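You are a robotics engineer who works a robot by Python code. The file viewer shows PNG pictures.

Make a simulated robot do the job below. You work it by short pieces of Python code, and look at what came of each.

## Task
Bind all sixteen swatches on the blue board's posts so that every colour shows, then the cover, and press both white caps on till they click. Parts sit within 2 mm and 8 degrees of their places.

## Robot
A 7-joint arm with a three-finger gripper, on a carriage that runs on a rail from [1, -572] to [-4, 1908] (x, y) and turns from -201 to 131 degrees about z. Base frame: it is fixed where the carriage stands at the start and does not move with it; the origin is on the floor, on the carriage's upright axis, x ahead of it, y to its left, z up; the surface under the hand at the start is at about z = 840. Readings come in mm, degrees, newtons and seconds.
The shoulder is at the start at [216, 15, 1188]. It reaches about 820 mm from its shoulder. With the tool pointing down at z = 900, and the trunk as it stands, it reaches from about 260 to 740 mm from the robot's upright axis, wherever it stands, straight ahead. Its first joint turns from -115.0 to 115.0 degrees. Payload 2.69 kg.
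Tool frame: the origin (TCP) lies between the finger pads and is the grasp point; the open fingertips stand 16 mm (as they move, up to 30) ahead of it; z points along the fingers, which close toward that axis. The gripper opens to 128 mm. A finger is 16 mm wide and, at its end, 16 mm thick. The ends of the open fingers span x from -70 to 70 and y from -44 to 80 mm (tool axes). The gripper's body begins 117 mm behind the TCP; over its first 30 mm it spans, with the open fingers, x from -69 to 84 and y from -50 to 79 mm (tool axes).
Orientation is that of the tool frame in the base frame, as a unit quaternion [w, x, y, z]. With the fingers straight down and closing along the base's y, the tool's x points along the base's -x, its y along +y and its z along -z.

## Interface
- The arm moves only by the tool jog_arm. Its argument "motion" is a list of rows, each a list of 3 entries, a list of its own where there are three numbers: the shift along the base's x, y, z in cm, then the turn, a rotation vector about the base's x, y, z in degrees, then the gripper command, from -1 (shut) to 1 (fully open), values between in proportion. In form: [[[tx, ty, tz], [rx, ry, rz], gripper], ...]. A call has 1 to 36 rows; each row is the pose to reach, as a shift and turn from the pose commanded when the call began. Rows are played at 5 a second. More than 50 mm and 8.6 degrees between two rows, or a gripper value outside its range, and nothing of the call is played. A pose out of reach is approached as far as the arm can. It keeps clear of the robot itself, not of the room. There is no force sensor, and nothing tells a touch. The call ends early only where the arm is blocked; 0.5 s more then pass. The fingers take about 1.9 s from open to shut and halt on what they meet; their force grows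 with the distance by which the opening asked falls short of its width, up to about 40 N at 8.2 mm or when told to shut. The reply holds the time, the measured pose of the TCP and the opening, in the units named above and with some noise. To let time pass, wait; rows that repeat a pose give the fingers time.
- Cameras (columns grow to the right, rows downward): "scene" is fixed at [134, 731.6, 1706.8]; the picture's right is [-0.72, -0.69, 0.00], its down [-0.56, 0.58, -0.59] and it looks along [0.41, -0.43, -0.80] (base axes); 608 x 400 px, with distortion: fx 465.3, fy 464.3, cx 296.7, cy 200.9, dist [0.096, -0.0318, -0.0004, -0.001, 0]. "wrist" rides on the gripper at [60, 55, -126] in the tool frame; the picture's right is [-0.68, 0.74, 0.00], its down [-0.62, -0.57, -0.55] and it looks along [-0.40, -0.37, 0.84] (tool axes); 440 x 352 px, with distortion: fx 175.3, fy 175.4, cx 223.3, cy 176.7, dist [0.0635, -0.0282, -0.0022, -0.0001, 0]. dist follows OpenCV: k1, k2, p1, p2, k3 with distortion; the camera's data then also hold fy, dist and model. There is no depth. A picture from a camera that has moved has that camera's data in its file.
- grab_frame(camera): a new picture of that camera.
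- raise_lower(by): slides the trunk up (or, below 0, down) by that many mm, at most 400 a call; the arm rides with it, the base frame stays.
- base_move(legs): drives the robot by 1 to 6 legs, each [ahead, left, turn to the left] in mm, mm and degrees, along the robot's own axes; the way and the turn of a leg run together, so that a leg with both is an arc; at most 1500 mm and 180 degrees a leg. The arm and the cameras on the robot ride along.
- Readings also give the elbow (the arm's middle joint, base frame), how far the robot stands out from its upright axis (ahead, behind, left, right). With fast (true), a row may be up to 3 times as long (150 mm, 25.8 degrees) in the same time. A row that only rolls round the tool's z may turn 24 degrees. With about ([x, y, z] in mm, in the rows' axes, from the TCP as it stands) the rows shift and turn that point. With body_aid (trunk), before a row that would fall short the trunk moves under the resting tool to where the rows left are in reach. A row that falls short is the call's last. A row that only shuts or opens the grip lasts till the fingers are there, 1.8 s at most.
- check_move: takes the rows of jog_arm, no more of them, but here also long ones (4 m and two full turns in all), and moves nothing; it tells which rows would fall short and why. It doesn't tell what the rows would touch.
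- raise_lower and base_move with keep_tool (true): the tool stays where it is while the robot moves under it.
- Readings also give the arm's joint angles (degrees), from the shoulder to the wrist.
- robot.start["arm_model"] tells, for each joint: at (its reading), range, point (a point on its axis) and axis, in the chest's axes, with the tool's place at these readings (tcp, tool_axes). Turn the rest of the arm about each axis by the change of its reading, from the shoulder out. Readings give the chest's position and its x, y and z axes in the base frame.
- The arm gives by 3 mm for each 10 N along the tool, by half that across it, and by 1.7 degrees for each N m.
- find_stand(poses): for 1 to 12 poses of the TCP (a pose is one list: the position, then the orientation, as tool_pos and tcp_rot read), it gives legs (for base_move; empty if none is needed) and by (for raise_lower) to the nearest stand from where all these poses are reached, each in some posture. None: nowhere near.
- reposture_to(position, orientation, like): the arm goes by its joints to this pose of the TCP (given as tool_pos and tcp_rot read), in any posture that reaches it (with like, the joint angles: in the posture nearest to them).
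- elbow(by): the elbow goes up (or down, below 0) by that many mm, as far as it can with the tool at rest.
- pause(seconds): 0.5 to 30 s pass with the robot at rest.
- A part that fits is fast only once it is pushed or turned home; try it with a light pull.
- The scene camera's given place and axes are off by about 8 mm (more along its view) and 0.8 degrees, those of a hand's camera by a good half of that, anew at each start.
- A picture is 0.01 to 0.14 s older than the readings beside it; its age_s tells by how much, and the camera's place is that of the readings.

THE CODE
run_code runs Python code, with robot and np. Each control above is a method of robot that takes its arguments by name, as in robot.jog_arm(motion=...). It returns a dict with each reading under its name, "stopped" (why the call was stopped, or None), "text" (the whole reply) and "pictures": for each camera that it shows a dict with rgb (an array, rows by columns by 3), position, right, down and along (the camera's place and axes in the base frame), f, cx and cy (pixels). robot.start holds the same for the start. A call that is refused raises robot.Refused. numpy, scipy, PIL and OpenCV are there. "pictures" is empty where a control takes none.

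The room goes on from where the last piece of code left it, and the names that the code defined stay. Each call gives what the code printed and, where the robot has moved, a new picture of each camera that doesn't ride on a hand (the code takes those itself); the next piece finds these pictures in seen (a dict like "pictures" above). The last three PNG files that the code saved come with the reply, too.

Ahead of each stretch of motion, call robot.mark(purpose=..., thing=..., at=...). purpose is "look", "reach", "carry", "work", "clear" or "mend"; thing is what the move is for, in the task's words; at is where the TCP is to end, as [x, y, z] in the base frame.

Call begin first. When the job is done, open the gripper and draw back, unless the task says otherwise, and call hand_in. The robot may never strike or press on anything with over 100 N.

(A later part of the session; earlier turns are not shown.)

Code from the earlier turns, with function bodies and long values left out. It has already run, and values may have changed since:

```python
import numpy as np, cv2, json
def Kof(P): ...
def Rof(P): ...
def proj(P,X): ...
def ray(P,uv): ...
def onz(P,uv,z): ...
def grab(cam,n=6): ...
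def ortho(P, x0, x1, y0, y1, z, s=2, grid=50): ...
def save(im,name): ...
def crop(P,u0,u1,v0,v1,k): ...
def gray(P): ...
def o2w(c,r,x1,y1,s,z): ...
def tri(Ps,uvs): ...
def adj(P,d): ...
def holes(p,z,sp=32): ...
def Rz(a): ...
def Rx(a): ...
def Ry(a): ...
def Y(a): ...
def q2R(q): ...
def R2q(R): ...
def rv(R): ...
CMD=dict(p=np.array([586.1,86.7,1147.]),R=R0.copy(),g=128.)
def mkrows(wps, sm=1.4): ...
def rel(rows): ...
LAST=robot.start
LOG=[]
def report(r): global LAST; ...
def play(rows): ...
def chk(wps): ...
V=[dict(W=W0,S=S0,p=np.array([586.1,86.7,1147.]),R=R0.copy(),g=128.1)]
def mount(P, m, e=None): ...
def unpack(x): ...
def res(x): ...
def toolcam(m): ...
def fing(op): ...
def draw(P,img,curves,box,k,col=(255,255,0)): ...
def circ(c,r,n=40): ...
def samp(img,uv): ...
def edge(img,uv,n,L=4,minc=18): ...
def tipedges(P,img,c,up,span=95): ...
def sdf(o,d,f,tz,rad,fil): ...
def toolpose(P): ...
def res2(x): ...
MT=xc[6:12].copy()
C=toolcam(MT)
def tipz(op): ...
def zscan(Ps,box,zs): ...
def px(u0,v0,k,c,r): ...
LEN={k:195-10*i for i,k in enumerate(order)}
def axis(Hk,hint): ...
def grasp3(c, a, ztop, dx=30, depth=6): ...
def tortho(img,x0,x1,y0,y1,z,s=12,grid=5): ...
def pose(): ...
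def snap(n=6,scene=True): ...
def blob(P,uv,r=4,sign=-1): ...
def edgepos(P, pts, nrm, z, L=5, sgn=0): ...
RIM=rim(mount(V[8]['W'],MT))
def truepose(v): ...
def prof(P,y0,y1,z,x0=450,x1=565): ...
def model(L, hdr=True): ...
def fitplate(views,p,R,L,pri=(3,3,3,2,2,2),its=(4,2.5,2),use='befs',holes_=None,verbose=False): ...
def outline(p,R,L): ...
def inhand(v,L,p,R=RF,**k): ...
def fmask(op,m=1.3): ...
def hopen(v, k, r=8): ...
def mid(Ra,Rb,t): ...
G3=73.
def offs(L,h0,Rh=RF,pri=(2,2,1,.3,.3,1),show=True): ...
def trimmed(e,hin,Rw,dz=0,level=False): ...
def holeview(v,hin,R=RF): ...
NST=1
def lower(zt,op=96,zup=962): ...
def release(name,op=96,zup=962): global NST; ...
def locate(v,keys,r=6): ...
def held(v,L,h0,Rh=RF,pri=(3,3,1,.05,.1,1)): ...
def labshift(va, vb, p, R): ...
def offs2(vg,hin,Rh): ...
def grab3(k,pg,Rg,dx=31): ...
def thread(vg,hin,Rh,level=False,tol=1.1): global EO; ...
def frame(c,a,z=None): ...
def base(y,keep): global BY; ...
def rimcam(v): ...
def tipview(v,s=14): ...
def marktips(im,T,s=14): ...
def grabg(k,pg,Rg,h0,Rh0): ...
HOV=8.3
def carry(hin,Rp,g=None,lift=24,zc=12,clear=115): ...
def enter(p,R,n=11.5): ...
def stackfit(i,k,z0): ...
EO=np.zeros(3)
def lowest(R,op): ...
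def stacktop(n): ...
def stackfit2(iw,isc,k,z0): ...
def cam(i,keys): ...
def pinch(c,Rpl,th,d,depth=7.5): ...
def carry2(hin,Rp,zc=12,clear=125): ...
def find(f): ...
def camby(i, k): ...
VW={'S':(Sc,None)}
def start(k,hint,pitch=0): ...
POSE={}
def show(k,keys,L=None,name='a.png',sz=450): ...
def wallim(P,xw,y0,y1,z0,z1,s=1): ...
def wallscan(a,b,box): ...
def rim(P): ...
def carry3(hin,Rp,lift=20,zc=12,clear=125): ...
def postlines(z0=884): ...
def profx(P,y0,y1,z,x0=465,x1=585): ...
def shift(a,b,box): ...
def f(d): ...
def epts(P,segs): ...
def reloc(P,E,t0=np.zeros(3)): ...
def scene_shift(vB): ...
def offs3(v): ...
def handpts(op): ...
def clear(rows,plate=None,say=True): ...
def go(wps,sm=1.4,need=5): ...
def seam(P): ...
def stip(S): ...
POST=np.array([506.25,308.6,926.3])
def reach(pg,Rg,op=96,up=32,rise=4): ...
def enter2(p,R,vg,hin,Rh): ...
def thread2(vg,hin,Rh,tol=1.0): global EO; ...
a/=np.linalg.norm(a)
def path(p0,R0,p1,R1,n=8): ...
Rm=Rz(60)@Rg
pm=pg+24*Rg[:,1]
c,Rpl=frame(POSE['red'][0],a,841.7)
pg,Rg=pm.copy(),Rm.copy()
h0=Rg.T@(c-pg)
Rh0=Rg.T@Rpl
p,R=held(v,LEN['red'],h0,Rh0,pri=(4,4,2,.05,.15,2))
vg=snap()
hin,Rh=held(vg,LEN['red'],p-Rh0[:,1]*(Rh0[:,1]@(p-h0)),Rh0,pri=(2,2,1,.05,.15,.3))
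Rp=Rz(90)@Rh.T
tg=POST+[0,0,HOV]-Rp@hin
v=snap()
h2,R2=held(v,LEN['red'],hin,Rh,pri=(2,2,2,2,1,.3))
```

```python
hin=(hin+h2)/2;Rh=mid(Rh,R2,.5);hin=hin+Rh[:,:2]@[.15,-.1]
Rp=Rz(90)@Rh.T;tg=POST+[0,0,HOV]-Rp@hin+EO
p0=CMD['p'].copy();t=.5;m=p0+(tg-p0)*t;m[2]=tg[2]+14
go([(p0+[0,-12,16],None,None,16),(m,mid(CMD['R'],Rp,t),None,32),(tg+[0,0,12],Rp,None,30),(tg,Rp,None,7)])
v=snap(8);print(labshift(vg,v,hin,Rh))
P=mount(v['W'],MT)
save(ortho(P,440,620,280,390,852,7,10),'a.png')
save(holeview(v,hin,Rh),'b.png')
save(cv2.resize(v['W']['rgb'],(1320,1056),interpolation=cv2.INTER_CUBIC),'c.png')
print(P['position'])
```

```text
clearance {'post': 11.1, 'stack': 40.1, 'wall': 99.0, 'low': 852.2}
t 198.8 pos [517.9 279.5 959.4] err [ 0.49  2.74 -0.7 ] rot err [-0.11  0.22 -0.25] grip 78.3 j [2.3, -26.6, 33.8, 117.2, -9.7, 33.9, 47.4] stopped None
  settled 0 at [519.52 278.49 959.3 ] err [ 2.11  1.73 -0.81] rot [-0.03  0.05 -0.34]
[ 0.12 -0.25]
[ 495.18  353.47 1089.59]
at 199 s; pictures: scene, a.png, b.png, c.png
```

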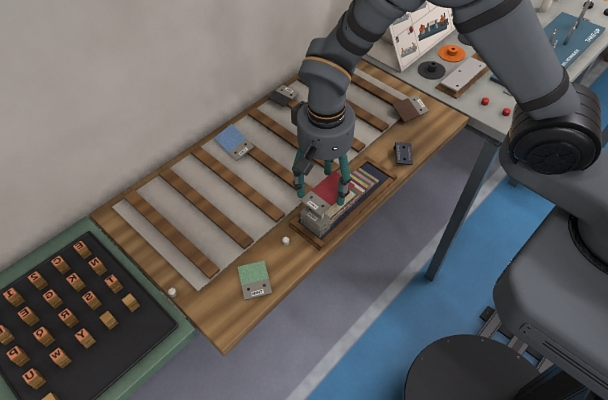

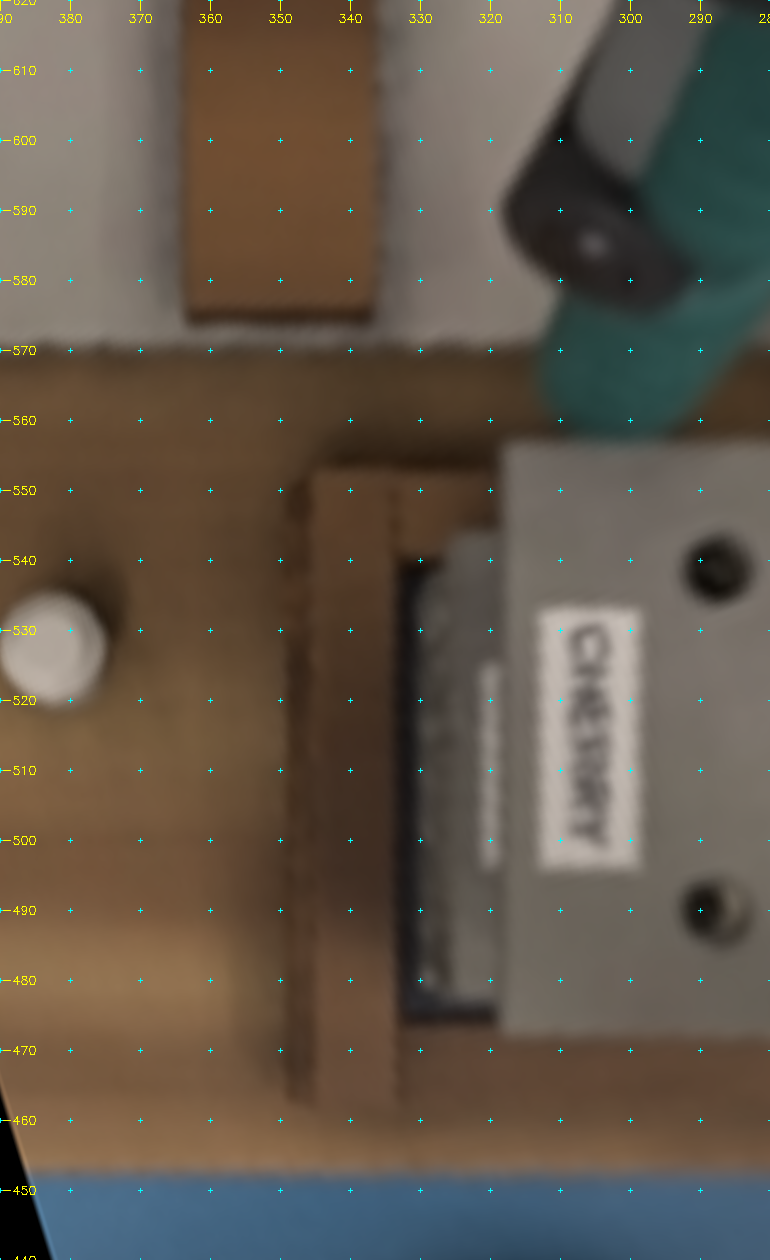

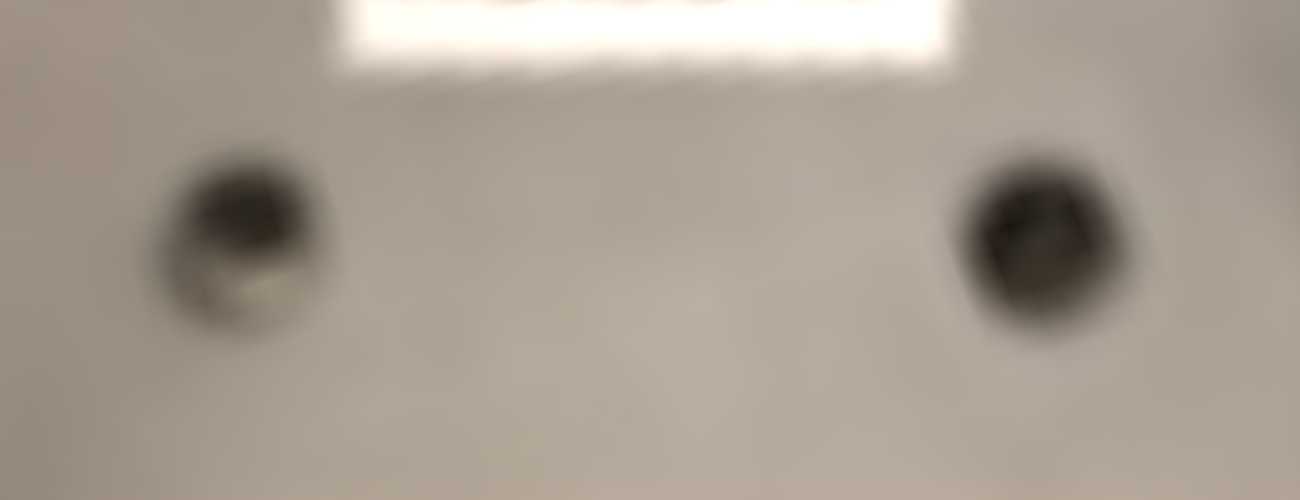

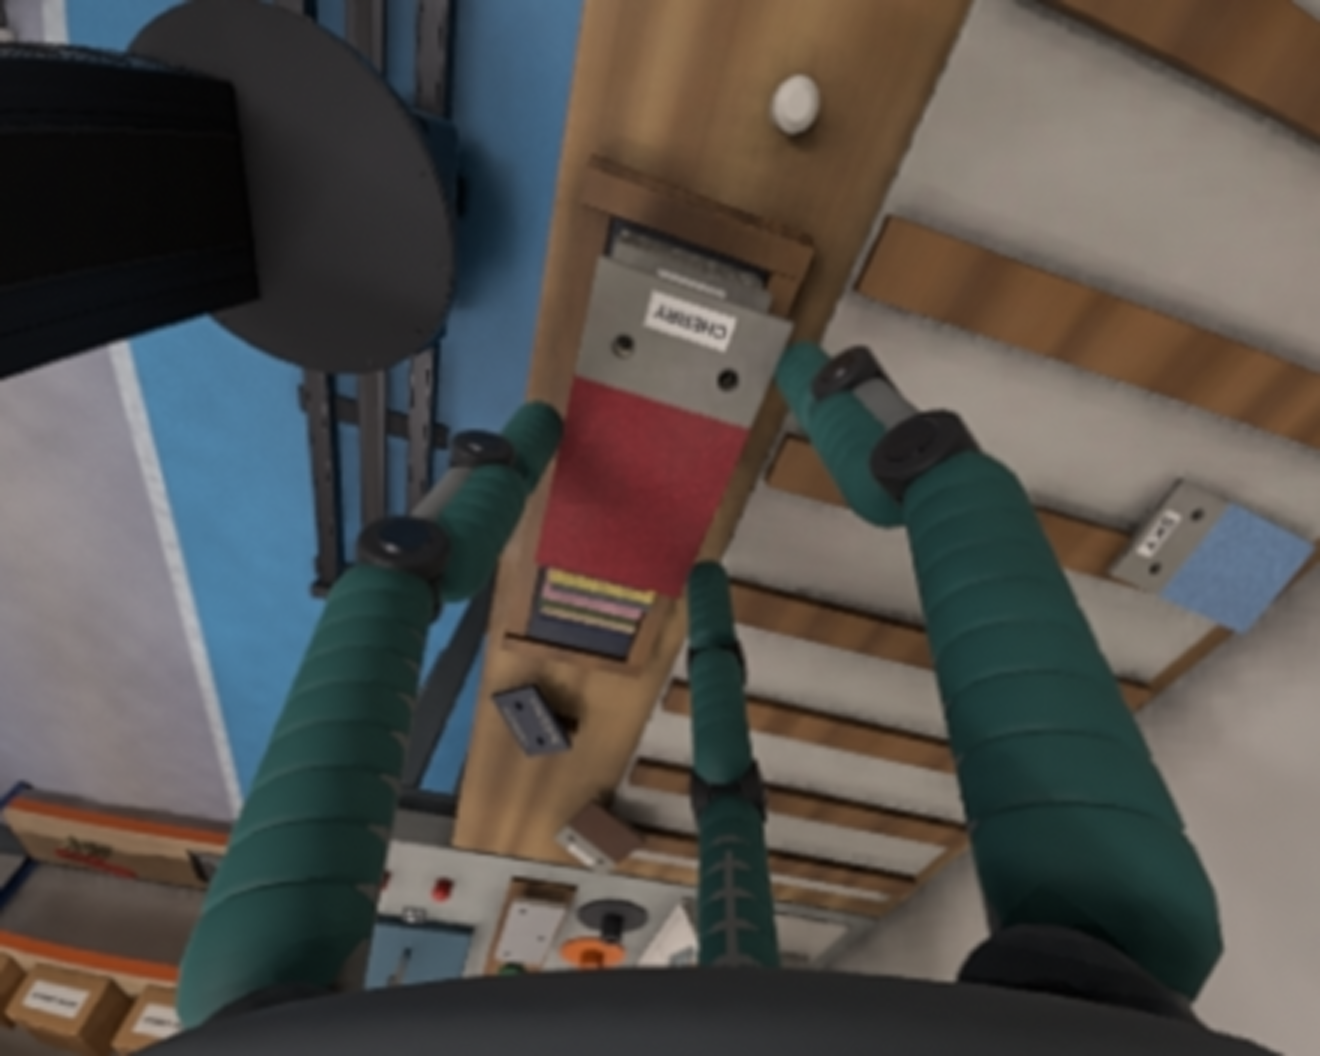

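```python
def edge2(P,pts,nrm,z,L=4,sgn=1,w=(1,0,-1)):
    t=np.arange(-L,L+.01,.1);X=np.c_[pts,np.full(len(pts),z)][:,None,:]+t[None,:,None]*np.r_[nrm,0]
    uv=proj(P,X)
    if (uv<2).any() or (uv>[437,349]).any(): return np.nan
    f=(samp(P['rgb'],uv)@np.array(w,float)).mean(0)
    g=np.gradient(cv2.GaussianBlur(f[None].astype(np.float32),(0,0),3)[0])*sgn
    i=np.argmax(g);ww=np.clip(g-g[i]*.4,0,None)*(abs(t-t[i])<2.5);return (ww*t).sum()/ww.sum()
def capblob(P,c,z=849,r=13):
    t=np.arange(-r,r+.01,.25);X=np.stack(np.broadcast_arrays(c[0]+t[:,None],c[1]+t[None,:],z),-1);uv=proj(P,X)
    if (uv<1).any() or (uv>[438,350]).any(): return np.full(3,np.nan)
    b=samp(P['rgb'],uv)[...,2];th=(np.percentile(b,90)+np.percentile(b,25))/2;m=np.clip((b-th)/10+.5,0,1)
    return np.array([(m*X[...,0]).sum()/m.sum(),(m*X[...,1]).sum()/m.sum(),2*np.sqrt(m.sum()/16/np.pi)])
def lm(P):
    ln=lambda x,y0,y1:np.c_[np.full(16,x),np.linspace(y0,y1,16)]
    return np.r_[539+edge2(P,ln(539,329.5,332),[1,0],852),473+edge2(P,ln(473,323,331),[1,0],847.8,sgn=-1),552+edge2(P,ln(552,322,340),[1,0],852,sgn=-1),
      570+edge2(P,ln(570,372,392),[1,0],844,sgn=-1),452+edge2(P,ln(452,325,350),[1,0],836,L=6,sgn=1),333+edge2(P,np.c_[np.linspace(505,534,30),np.full(30,333)],[0,1],852),capblob(P,(526,383))]
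print('inner far, inner near, outer far, mat, front, end rim y, cap x y d')
for i,w in enumerate(V[:-1]):
    if np.linalg.norm(w['p'][:2]-[500,275])<22 and 945<w['p'][2]<985:
        try:
            P=rimcam(w);print(i,P['position'].round(0),lm(P))
        except Exception as e: print(i,e)
P=mount(v['W'],MT);print('now',P['position'].round(0),lm(P))
```

```text
inner far, inner near, outer far, mat, front, end rim y, cap x y d
9 [ 546.  338. 1084.] [539.35 473.13 551.88    nan 448.39 333.12 526.27 383.03  14.37]
10 [ 544.  335. 1084.] [539.4  473.01 551.78    nan 448.04 333.11 526.16 383.33  14.44]
11 [ 547.  338. 1084.] [539.27 473.2  551.75    nan 448.27 333.12 526.12 383.08  14.4 ]
12 [ 547.  338. 1084.] [539.35 473.23 551.71    nan 448.31 333.12 526.03 383.08  14.22]
13 [ 545.  337. 1085.] [539.36 472.77 551.8     nan 447.8  333.11 526.01 383.64  14.53]
16 [ 544.  337. 1092.] [539.39 472.8  551.79    nan 448.57 333.13 526.33 382.72  14.5 ]
17 [ 544.  343. 1092.] [539.26 472.62 551.89    nan 448.24 333.12 526.14 382.93  14.05]
20 [ 545.  336. 1084.] [539.31 472.58 551.82    nan 448.24 333.12 526.31 383.08  14.54]
21 [ 548.  338. 1084.] [539.32 472.65 551.99    nan 448.09 333.12 525.97 383.11  14.24]
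24 [ 545.  339. 1093.] [539.24 472.13 551.93    nan 447.94 333.13 526.32 382.8   14.6 ]
28 [ 546.  338. 1085.] [539.34 472.25 552.02    nan 447.98 333.11 525.73 383.25  14.07]
31 [ 543.  336. 1092.] [539.38 472.47 551.85    nan 448.86 333.12 526.56 382.5   14.39]
34 [ 544.  336. 1083.] [539.33 472.42 551.84    nan 448.52 333.12 526.21 383.17  14.35]
35 [ 546.  336. 1085.] [539.47 472.22 551.93    nan 448.02 333.12 525.81 383.48  14.17]
38 [ 544.  335. 1092.] [539.4  472.51 551.8     nan 448.21 333.12 526.1  382.98  14.44]
39 [ 544.  341. 1092.] [539.39 472.76 551.78    nan 447.89 333.12 525.77 382.77  14.13]
43 [ 544.  349. 1079.] [539.44 472.5  551.75    nan 448.28 333.12 526.51 382.72  14.64]
44 [ 546.  349. 1079.] [539.35 472.74 551.64    nan 448.17 333.12 526.43 382.62  14.79]
47 [ 547.  348. 1090.] [539.29 472.53 551.69    nan 448.13 333.12 526.39 382.48  14.77]
51 [ 547.  335. 1087.] [539.36 472.93 551.75    nan 448.35 333.11 525.89 382.97  14.25]
52 [ 545.  336. 1088.] [539.48 472.31 551.79    nan 447.81 333.13 525.77 383.18  14.04]
55 [ 544.  338. 1095.] [539.3  471.14 551.83    nan 448.11 333.11 526.01 382.53  14.31]
58 [ 546.  336. 1086.] [539.31 471.77 551.74    nan 448.24 333.12 525.73 382.78  14.08]
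59 [ 545.  334. 1076.] [539.38 471.96 551.87    nan 448.04 333.12 526.08 383.56  13.94]
61 [ 545.  334. 1092.] [539.28 470.7  551.72    nan 448.09 333.12 525.91 382.73  14.22]
71 [ 545.  336. 1085.] [539.3  472.25 551.82    nan 447.98 333.12 525.96 383.3   14.18]
74 [ 546.  335. 1093.] [539.25 470.39 551.65    nan 447.9  333.11 525.62 382.72  14.13]
77 [ 524.  381. 1053.] [538.7  470.83    nan    nan 447.7     nan    nan    nan    nan]
78 [ 522.  381. 1044.] [538.93 471.07    nan    nan 447.94 333.18    nan    nan    nan]
80 [ 525.  404. 1028.] [  nan 470.5   nan   nan   nan   nan   nan   nan   nan]
81 [ 525.  404. 1021.] [   nan 470.38    nan    nan    nan    nan    nan    nan    nan]
code21:7: RuntimeWarning: invalid value encountered in scalar divide
  i=np.argmax(g);w=np.clip(g-g[i]*.4,0,None)*(abs(t-t[i])<2.5);return (w*t).sum()/w.sum()
83 [ 522.   nan 1045.] [nan nan nan nan nan nan nan nan nan]
90 [ 520.  392. 1049.] [539.12 472.71    nan    nan 447.69 333.11    nan    nan    nan]
91 [ 522.  391. 1049.] [539.13 472.92    nan    nan 447.96 333.12    nan    nan    nan]
92 [ 521.  392. 1043.] [539.16 472.51    nan    nan 447.58 333.12    nan    nan    nan]
93 [ 521.  392. 1043.] [539.13 472.46    nan    nan 447.57 333.12    nan    nan    nan]
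95 [ 521.  392. 1065.] [539.06 472.47    nan    nan 447.57 333.15    nan    nan    nan]
now [ 495.  353. 1090.] [539.81 473.49 552.41 571.79 449.22 333.62 527.2  383.21  14.54]
at 199 s; pictures: none, as the robot has not moved
```

```python
LM=np.array([539.33,472.5,551.8,np.nan,np.nan,333.12,526.1,382.8,np.nan])
def truepose(v):
    d=lm(mount(v['W'],MT))-LM;xs=d[[0,1,2,6]];ex=np.nanmedian(xs);xs=xs[abs(xs-ex)<.8]
    print('   marks x',d[[0,1,2,6]],'y',d[[5,7]]);return v['p']-[xs.mean(),d[5],0],v['R']
e,Rw=offs2(vg,hin,Rh)
p,Rn=trimmed(e,hin,Rw);print(p-CMD['p'],rv(Rn@CMD['R'].T))
play([(p,Rn,CMD['g'])])
e,Rw=offs2(vg,hin,Rh)
def tipcheck(v,hin,Rh):
    pt,Rt=truepose(v);im=holeview(v,hin,Rh).astype(np.uint8).copy()
    for s in (1,-1):
        X=(circ(POST+[16*s,0,0],2.2)-pt)@Rt;o=C['position'];n=Rh[:,2];d=X-o;X=o+d*((hin-o)@n/(d@n))[:,None];q=(X-hin)@Rh
        cv2.polylines(im,[np.round(np.c_[(26-q[:,1])*25,(10-q[:,0])*25]).astype(np.int32)],True,(255,255,0),1,cv2.LINE_AA)
        cv2.circle(im,(int((26-16*s)*25),250),int(3.35*25),(0,255,255),1,cv2.LINE_AA)
    return im
save(np.vstack([tipcheck(V[-2],hin,Rh),tipcheck(V[-1],hin,Rh)]),'b.png')
```

```text
settled 0 at [519.52 278.49 959.3 ] err [ 2.11  1.73 -0.81] rot [-0.03  0.05 -0.34]
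   marks x [0.45 1.02 0.65 1.11] y [0.51 0.41]
label shift [ 0.12 -0.26] offset [1.1  1.04 7.49] plate turn [-0.03  0.05 -0.34]
[-0.91 -1.12  0.  ] [-0.   -0.    0.34]
t 199.2 pos [516.7 277.2 959.6] err [ 0.2   1.56 -0.5 ] rot err [ 0.11  0.16 -0.12] grip 78.3 j [2.5, -26.8, 33.6, 117.8, -9.6, 33.5, 47.0] stopped None
  settled 0 at [517.27 276.65 958.92] err [ 0.77  1.01 -1.19] rot [ 0.03  0.03 -0.17]
   marks x [-0.3   0.16 -0.51  0.01] y [0.54 0.19]
label shift [ 0.12 -0.25] offset [-0.46 -0.9   7.14] plate turn [0.03 0.03 0.17]
   marks x [0.45 1.02 0.65 1.11] y [0.51 0.41]
   marks x [-0.3   0.16 -0.51  0.01] y [0.54 0.19]
at 199 s; pictures: scene, b.png
```

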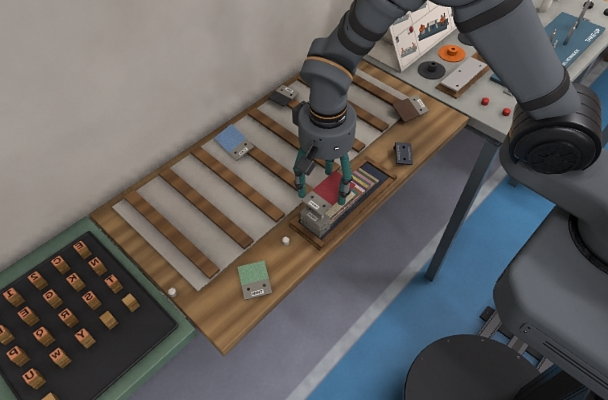

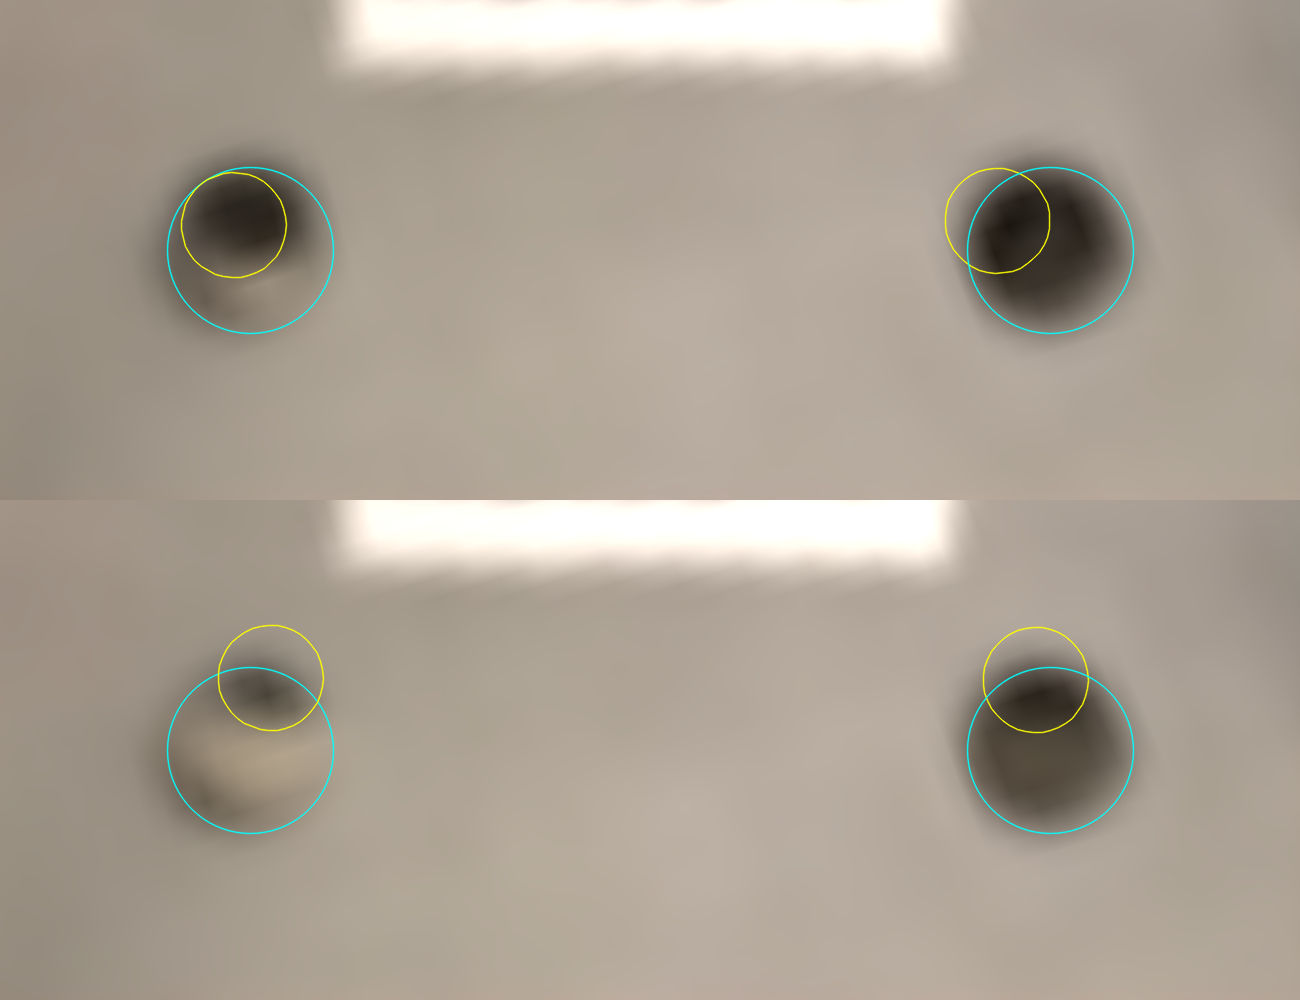

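```python
p,Rn=trimmed(e,hin,Rw);p=CMD['p']+(p-CMD['p'])*.85
s=enter2(p,CMD['R'],vg,hin,Rh);print(s)
```

```text
t 200.3 pos [515.3 277.2 955.6] err [-1.52  0.95  3.3 ] rot err [0.44 0.07 0.02] grip 78.3 j [2.8, -26.9, 34.3, 117.9, -8.3, 32.3, 46.2] stopped None
  settled 0 at [516.26 277.59 956.94] err [-0.56  1.34  4.64] rot [0.51 0.07 0.04]
label shift [ 0.11 -0.25]
0.27660176
at 200 s; pictures: scene, b.png
```

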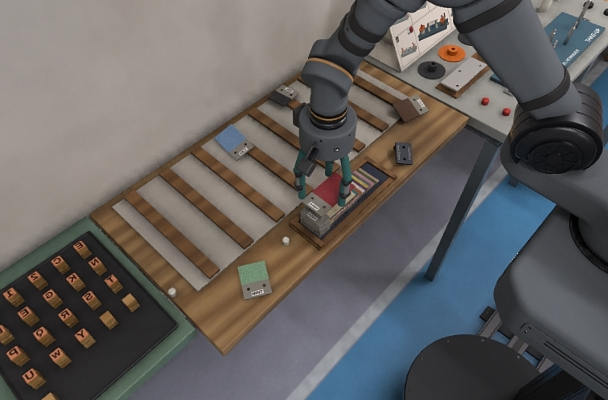

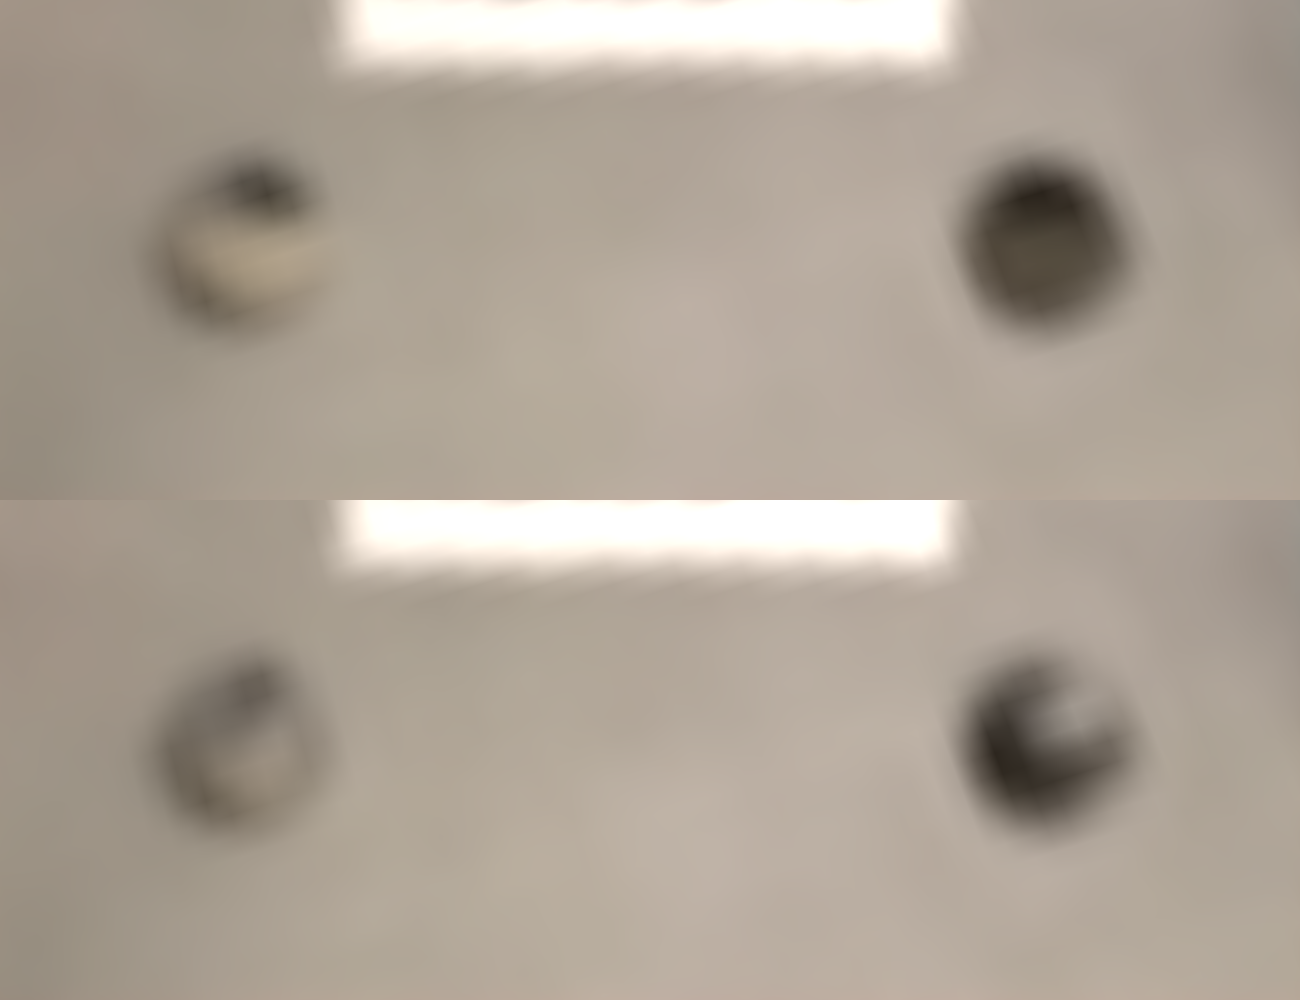

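```python
e,Rw=offs2(vg,hin,Rh)
save(tipcheck(V[-1],hin,Rh),'b.png')
for l in LOG[-4:]: print(l[0],l[1],l[3]['p'])
for w in V[-5:]: print(w['p'],w['cmd']['p'])
```

```text
settled 0 at [516.26 277.59 956.94] err [-0.56  1.34  4.64] rot [0.51 0.07 0.04]
   marks x [-0.7  -0.49 -0.61 -0.46] y [0.93 1.07]
label shift [ 0.11 -0.25] offset [-1.2  -0.18  5.43] plate turn [0.51 0.07 0.37]
   marks x [-0.7  -0.49 -0.61 -0.46] y [0.93 1.07]
195.2 [512.2 599.5 878.8] [513.46 598.72 878.9 ]
198.8 [517.9 279.5 959.4] [517.41 276.76 960.1 ]
199.2 [516.7 277.2 959.6] [516.5  275.64 960.1 ]
200.3 [515.3 277.2 955.6] [516.82 276.25 952.3 ]
[519.52 278.49 959.3 ] [517.41 276.76 960.1 ]
[519.52 278.49 959.3 ] [517.41 276.76 960.1 ]
[517.27 276.65 958.92] [516.5  275.64 960.1 ]
[516.26 277.59 956.94] [516.82 276.25 952.3 ]
[516.26 277.59 956.94] [516.82 276.25 952.3 ]
at 200 s; pictures: b.png
```

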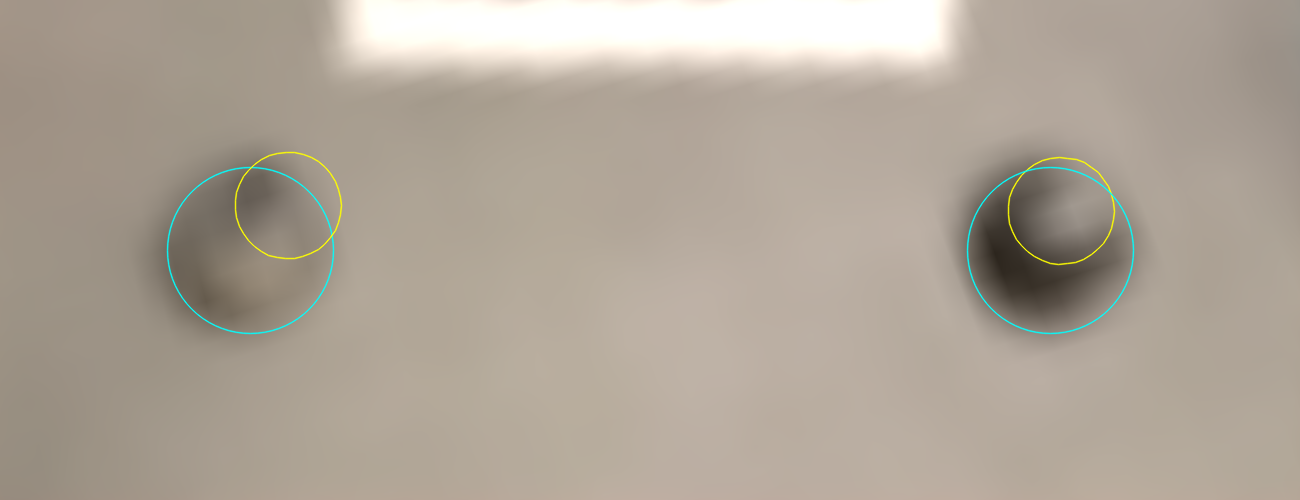

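```python
POST[0]+=.6
p=CMD['p'].copy();R=CMD['R'];g=CMD['g']
robot.mark(purpose='mend',thing='cherry swatch',at=[round(p[0]+2),round(p[1]),round(p[2])])
play([(p+d,R,g) for d in ([0,0,3.5],[.6,0,5.6],[1.8,0,5.6],[1.9,0,4],[1.9,0,2],[1.9,0,0])])
e,Rw=offs2(vg,hin,Rh)
save(tipcheck(V[-1],hin,Rh),'b.png')
```

```text
t 201.8 pos [518.2 277.9 952.8] err [-0.52  1.65  0.5 ] rot err [ 0.11  0.16 -0.12] grip 78.3 j [2.5, -26.6, 35.0, 117.3, -9.3, 32.4, 47.2] stopped None
  settled 0 at [520.65 276.88 953.01] err [1.93 0.64 0.71] rot [-0.01 -0.05 -0.09]
   marks x [0.98 1.49 1.2  1.39] y [ 0.09 -0.02]
label shift [ 0.1  -0.25] offset [ 0.87 -0.27  1.19] plate turn [-0.01 -0.05  0.25]
   marks x [0.98 1.49 1.2  1.39] y [ 0.09 -0.02]
at 202 s; pictures: scene, b.png
```

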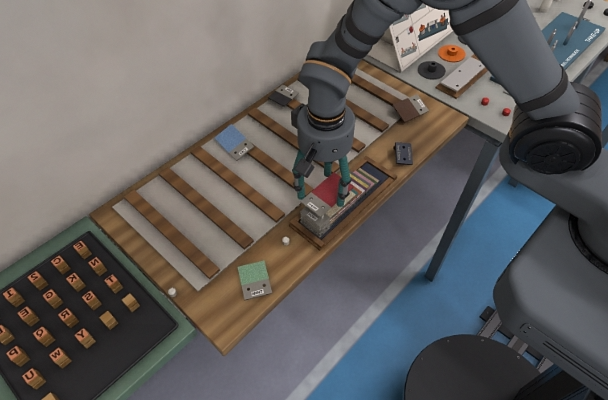

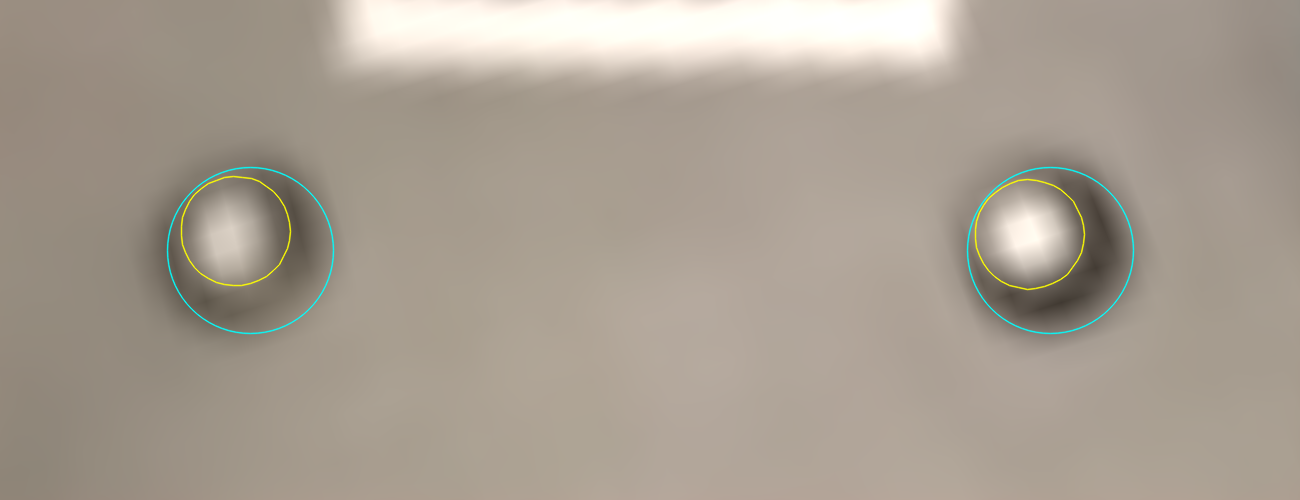

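```python
p=CMD['p'].copy();R=CMD['R'];zt=stacktop(NST)+1.5+29.2;iRH=len(V)-1
robot.mark(purpose='carry',thing='cherry swatch',at=[round(p[0]),round(p[1]),round(zt)])
go([(p+[-.5,0,-4],R,None,8),(np.r_[p[0]-.7,p[1],zt+7],R,None,16),(np.r_[p[0]-.7,p[1],zt],R,None,8)])
v=snap();lag=(v['p'][2]+LAST['tool_pos'][2])/2-zt;print(lag,labshift(vg,v,hin,Rh));assert lag<2.5
release('cherry swatch',94,966)
def rimcam(v):
    P=mount(v['W'],MT);pt,_=truepose(v);return adj(P,np.r_[pt-v['p'],0,0,0])
VW['rh']=(rimcam(V[iRH]),fmask(V[iRH]['g']));VW['rr']=(rimcam(V[-1]),fmask(V[-1]['g']))
print(POSE['sky'])
save(show('sky',['S','rh','rr',1]),'a.png')
```

```text
clearance {'post': 9.9, 'stack': 2.7, 'wall': 99.0, 'low': 894.6}
t 203.1 pos [518.  278.5 924. ] err [-0.02  2.25  1.3 ] rot err [ 0.11  0.16 -0.23] grip 78.3 j [2.5, -26.7, 40.0, 117.8, -7.9, 26.1, 49.3] stopped None
  settled 0 at [519.48 277.3  923.36] err [1.46 1.06 0.66] rot [ 0.07  0.04 -0.21]
0.9821847062466986 [ 0.12 -0.29]
t 203.9 pos [517.9 278.5 924.1] err [-0.12  2.25  1.4 ] rot err [ 0.11  0.16 -0.23] grip 93.9 j [2.5, -26.7, 39.9, 117.8, -7.9, 26.1, 49.3] stopped None
clearance {'post': 16.6, 'stack': 7.3, 'wall': 99.0, 'low': 899.1}
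t 205.1 pos [516.4 278.6 966.5] err [-1.62  2.35  0.5 ] rot err [ 0.11  0.16 -0.12] grip 93.9 j [2.2, -26.3, 32.6, 117.5, -9.9, 35.0, 46.4] stopped None
  settled 0 at [517.69 277.07 966.37] err [-0.32  0.82  0.37] rot [ 0.01 -0.02 -0.23]
   marks x [0.98 1.49 1.2  1.39] y [ 0.09 -0.02]
   marks x [-0.31 -0.22 -0.44  0.2 ] y [0.33 0.23]
(array([787.6 , 274.62, 855.4 ]), array([[-0.99, -0.11, -0.  ],
       [ 0.11, -0.97,  0.23],
       [-0.03,  0.23,  0.97]]))
at 205 s; pictures: scene, r.png, a.png
```

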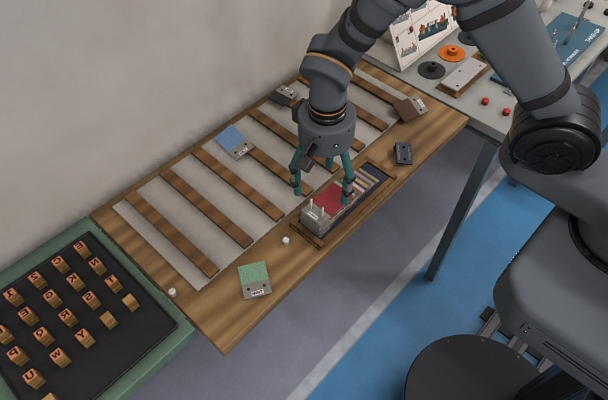

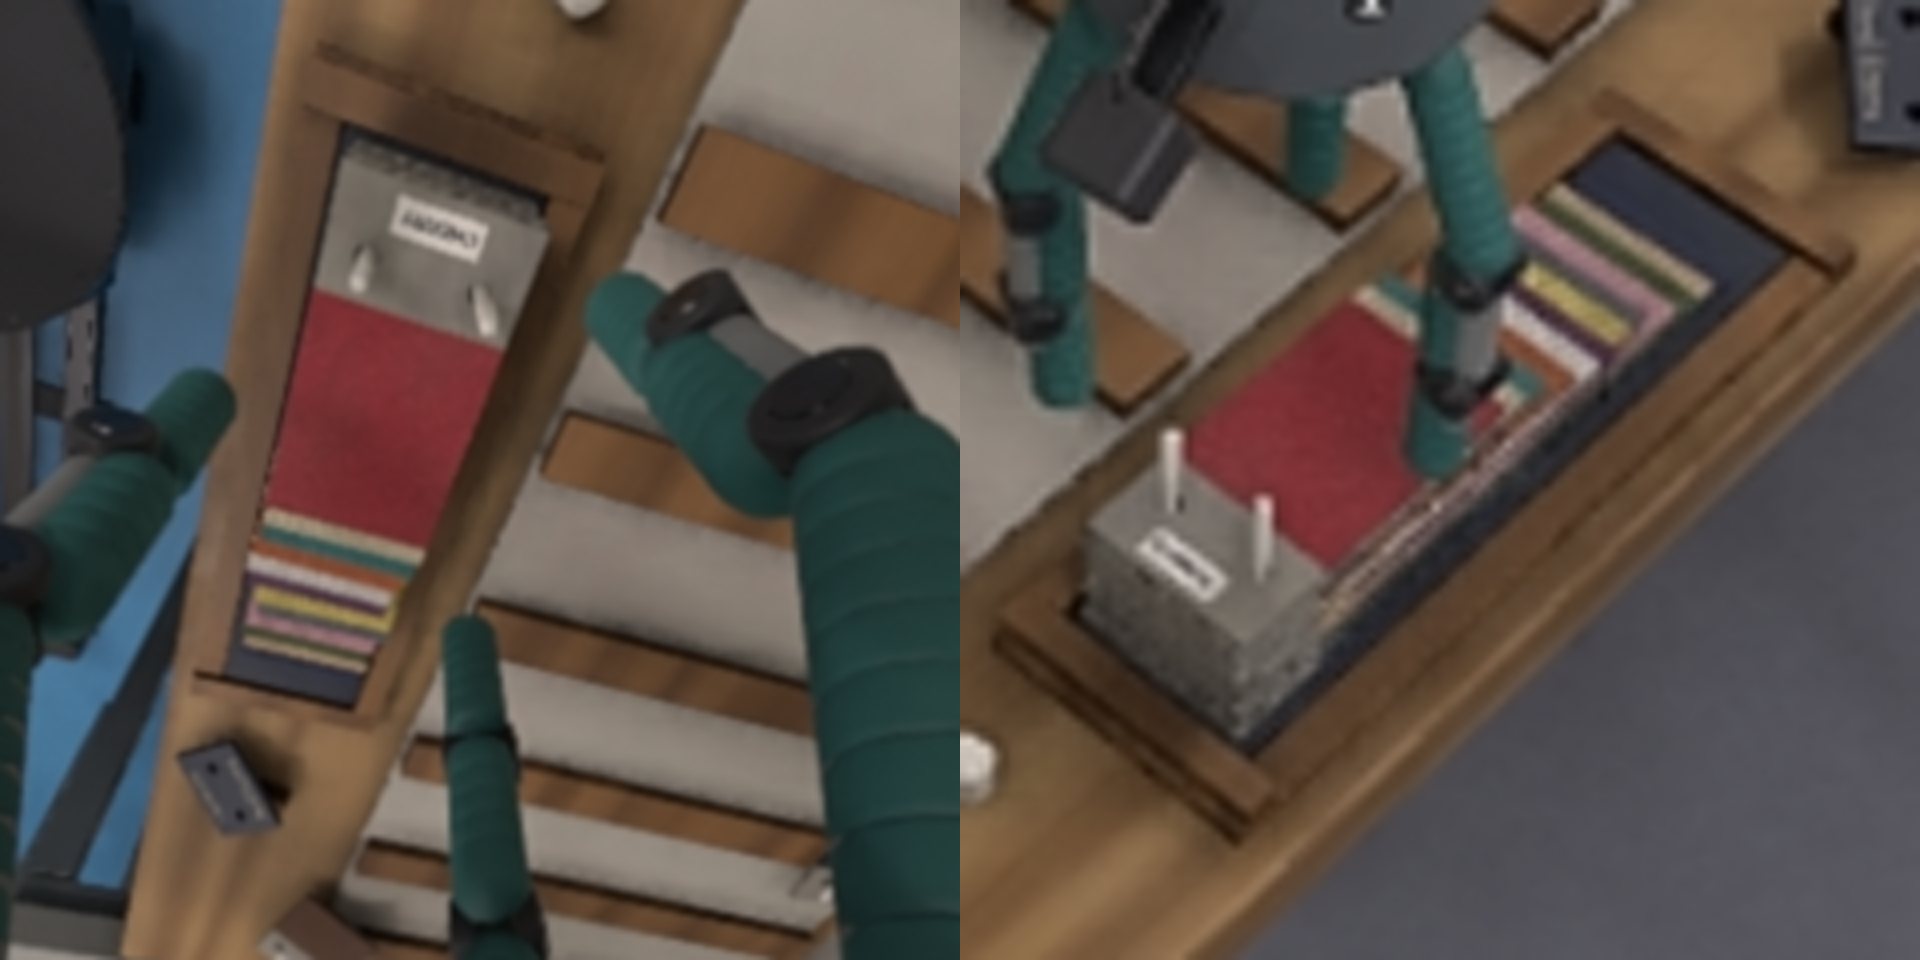

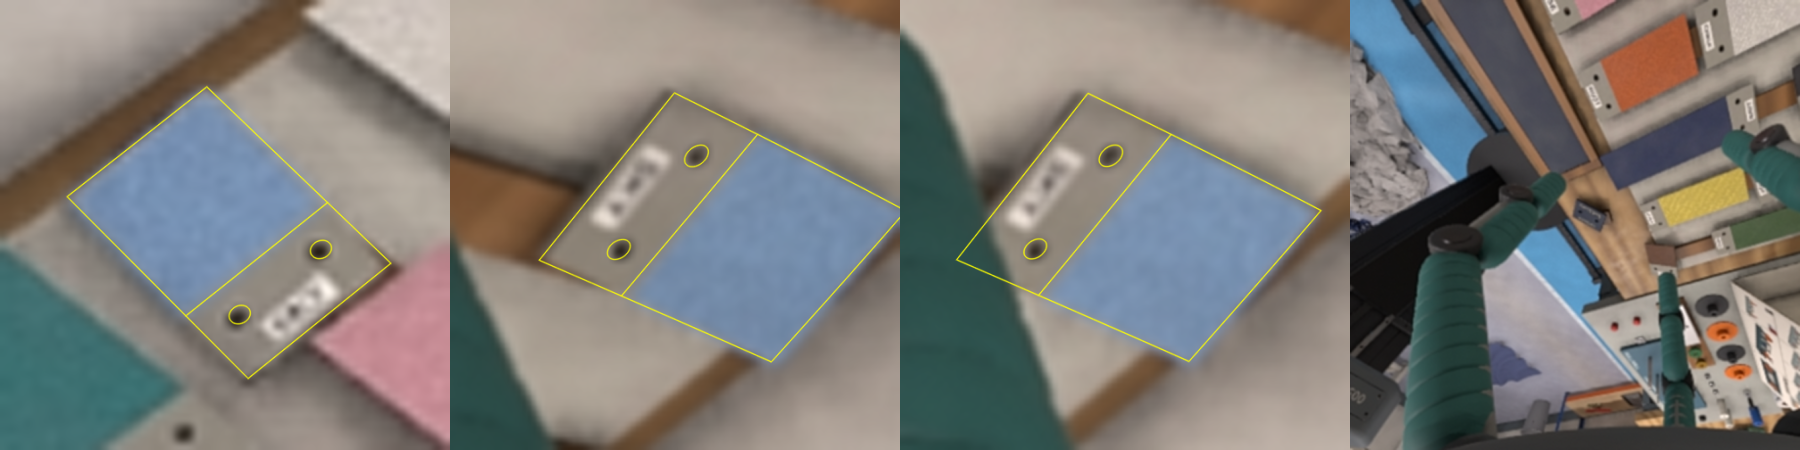

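```python
a=np.array([-.997,.075,0]);a/=np.linalg.norm(a)
c,Rpl=frame([787.4,260+23*.075,0],a,856.4)
pg,Rg,h0,Rh0=pinch(c,Rpl,25,23,depth=7.2)
print(pg,'lowest closed',pg[2]+lowest(Rg,67),'open',pg[2]+lowest(Rg,86))
p1=pg+[0,8,-1.2]
for op,pp in ((86,p1),(67,pg)):
    print(op,[(pp+Rg@np.r_[f,tipz(op)]).round(1) for f in fing(op)])
p0=CMD['p'];h=p1+[-8,0,34];t=.42;Rm=mid(CMD['R'],Rg,t);m=p0+(h-p0)*t;m[2]=945-lowest(Rm,86)
W_=[(m,Rm,86,40),(h,Rg,86,36),(p1,Rg,86,12)]
rows=mkrows(W_);clear(rows);chk([(r[0],r[1]) for r in rows]+[(pg,Rg)])
```

```text
[820.32 259.25 884.13] lowest closed 845.8429267726254 open 845.9500483679009
86 [array([811.8, 312.2, 848.1]), array([805.1, 224.1, 848.1]), array([877.6, 262.9, 880.5])]
67 [array([816.4, 295.6, 849.2]), array([811. , 223.9, 849.2]), array([870. , 255.5, 875.5])]
clearance {'post': 22.4, 'stack': 44.8, 'wall': 12.2, 'low': 844.7}
every row is in reach
at 205 s; pictures: scene
```

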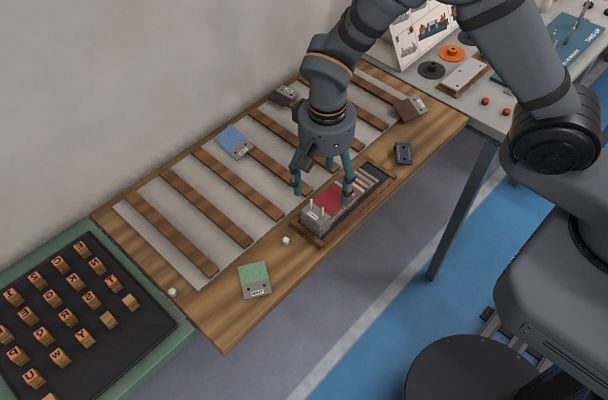

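```python
p1=pg+[0,8,-.3];W_[-1]=(p1,Rg,86,12)
robot.mark(purpose='reach',thing='sky swatch',at=[round(x) for x in p1])
go(W_)
v=snap();ps,Rs=POSE['sky']
p,R=held(v,LEN['sky'],Rg.T@(ps-p1),Rg.T@Rs,pri=(4,4,2,1,1,2));print('world',p1+Rg@p,Rg@R)
save(draw(C,v['W']['rgb']*1.2,outline(p,R,LEN['sky']),(0,440,0,352),3),'a.png')
```

```text
clearance {'post': 22.4, 'stack': 44.8, 'wall': 12.2, 'low': 845.6}
t 208.1 pos [821.1 267.4 882.7] err [ 0.78  0.15 -1.13] rot err [-0.04  0.09 -0.03] grip 86.0 j [-2.1, -11.4, 77.5, 45.8, -23.9, 39.2, -11.8] stopped None
  settled 0 at [822.29 267.96 883.81] err [ 1.97  0.71 -0.03] rot [0.04 0.15 0.12]
held [32.85 24.9  14.69] [ 1.55  0.98 -0.45] {'b': (25, 0.09), 'f': (25, 0.11), 's': (54, 0.43)} holes [  0.13  16.16  -0.1  -16.96]
world [789.94 274.68 853.23] [[-0.99 -0.12 -0.02]
 [ 0.11 -0.96  0.26]
 [-0.05  0.25  0.97]]
at 208 s; pictures: scene, a.png
```

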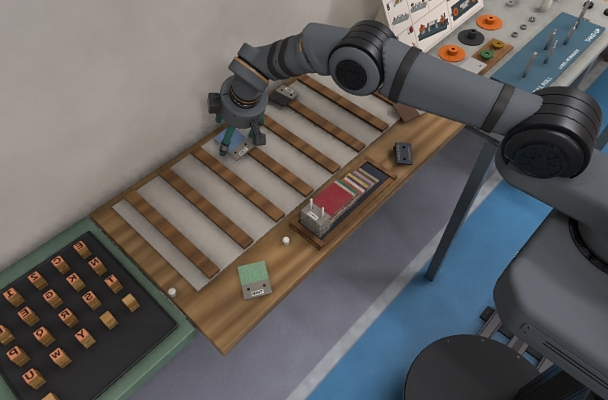

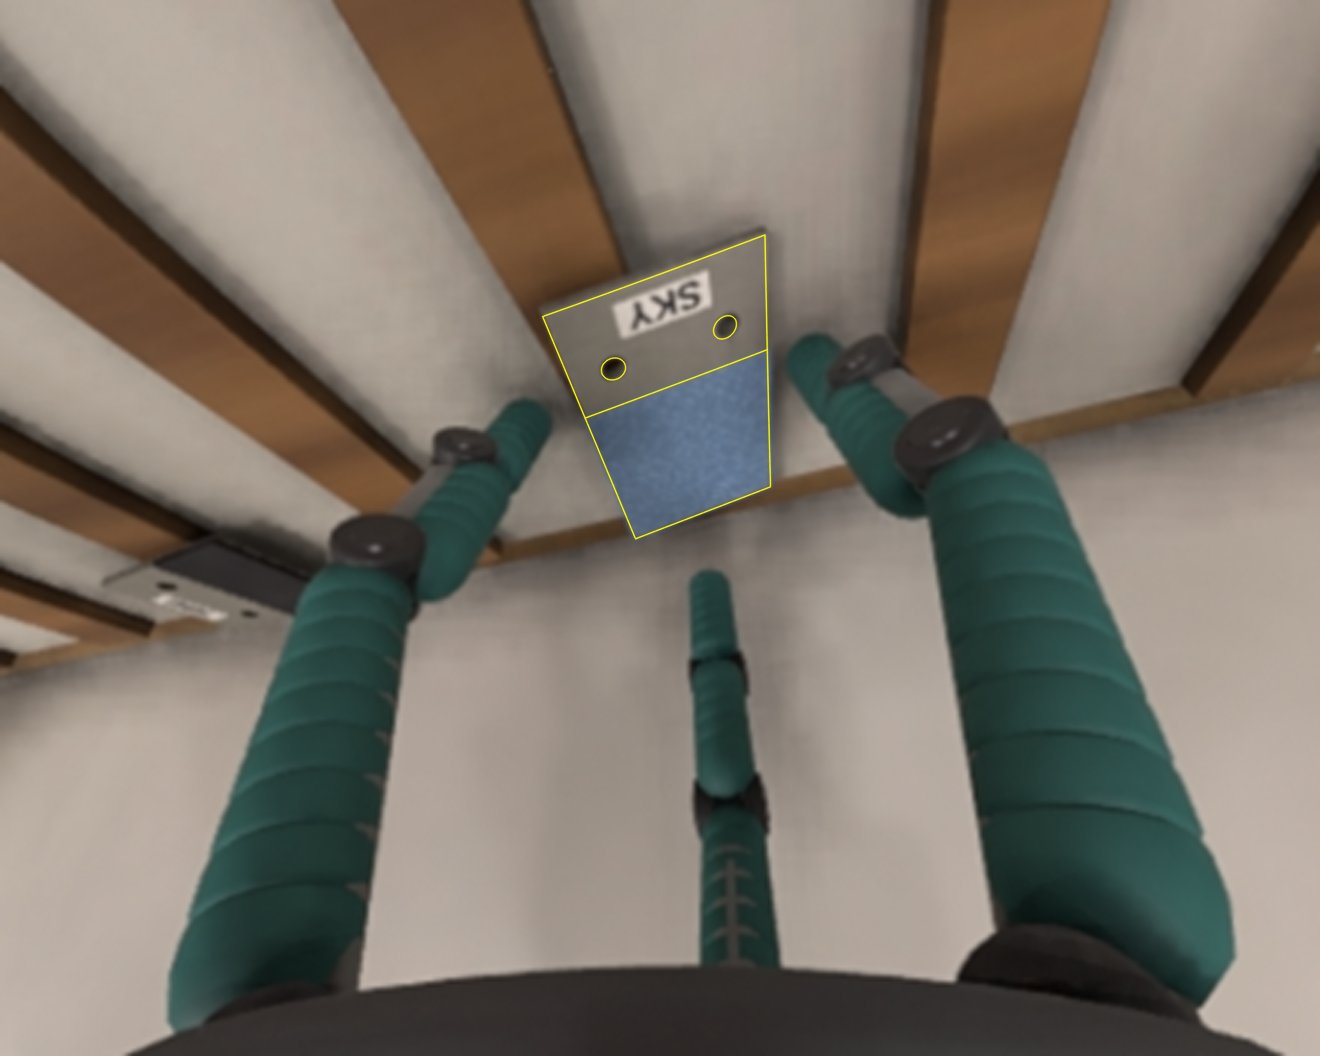

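```python
play([(p1+[0,-1,-1.1],Rg,85),(p1+[0,-3,-1.1],Rg,83),(p1+[0,-5,-1.1],Rg,81),(p1+[0,-7,-.7],Rg,78.5),(pg+[0,-.5,0],Rg,76)])
v=snap()
p,R=held(v,LEN['sky'],h0+Rh0[:,1]*-3.5,Rh0,pri=(4,4,2,4,1,3));print('world',CMD['p']+Rg@p,Rg@R)
save(draw(C,v['W']['rgb']*1.2,outline(p,R,LEN['sky']),(120,340,50,230),6),'a.png')
```

```text
t 209.9 pos [820.  258.9 885.2] err [-0.32  0.15  1.07] rot err [ 0.07  0.11 -0.  ] grip 75.9 j [-1.2, -11.6, 76.7, 47.1, -23.4, 38.4, -12.2] stopped None
  settled 0 at [821.99 259.12 883.97] err [ 1.66  0.38 -0.16] rot [ 0.12  0.24 -0.05]
held [32.11 22.94 13.3 ] [ 0.54  0.11 -0.77] {'b': (25, 0.08), 'f': (25, 0.08), 's': (45, 0.21)} holes [  0.04  16.51   0.12 -16.17]
world [790.72 264.8  855.48] [[-1.   -0.09 -0.  ]
 [ 0.09 -1.    0.01]
 [-0.    0.01  1.  ]]
at 210 s; pictures: scene, a.png
```

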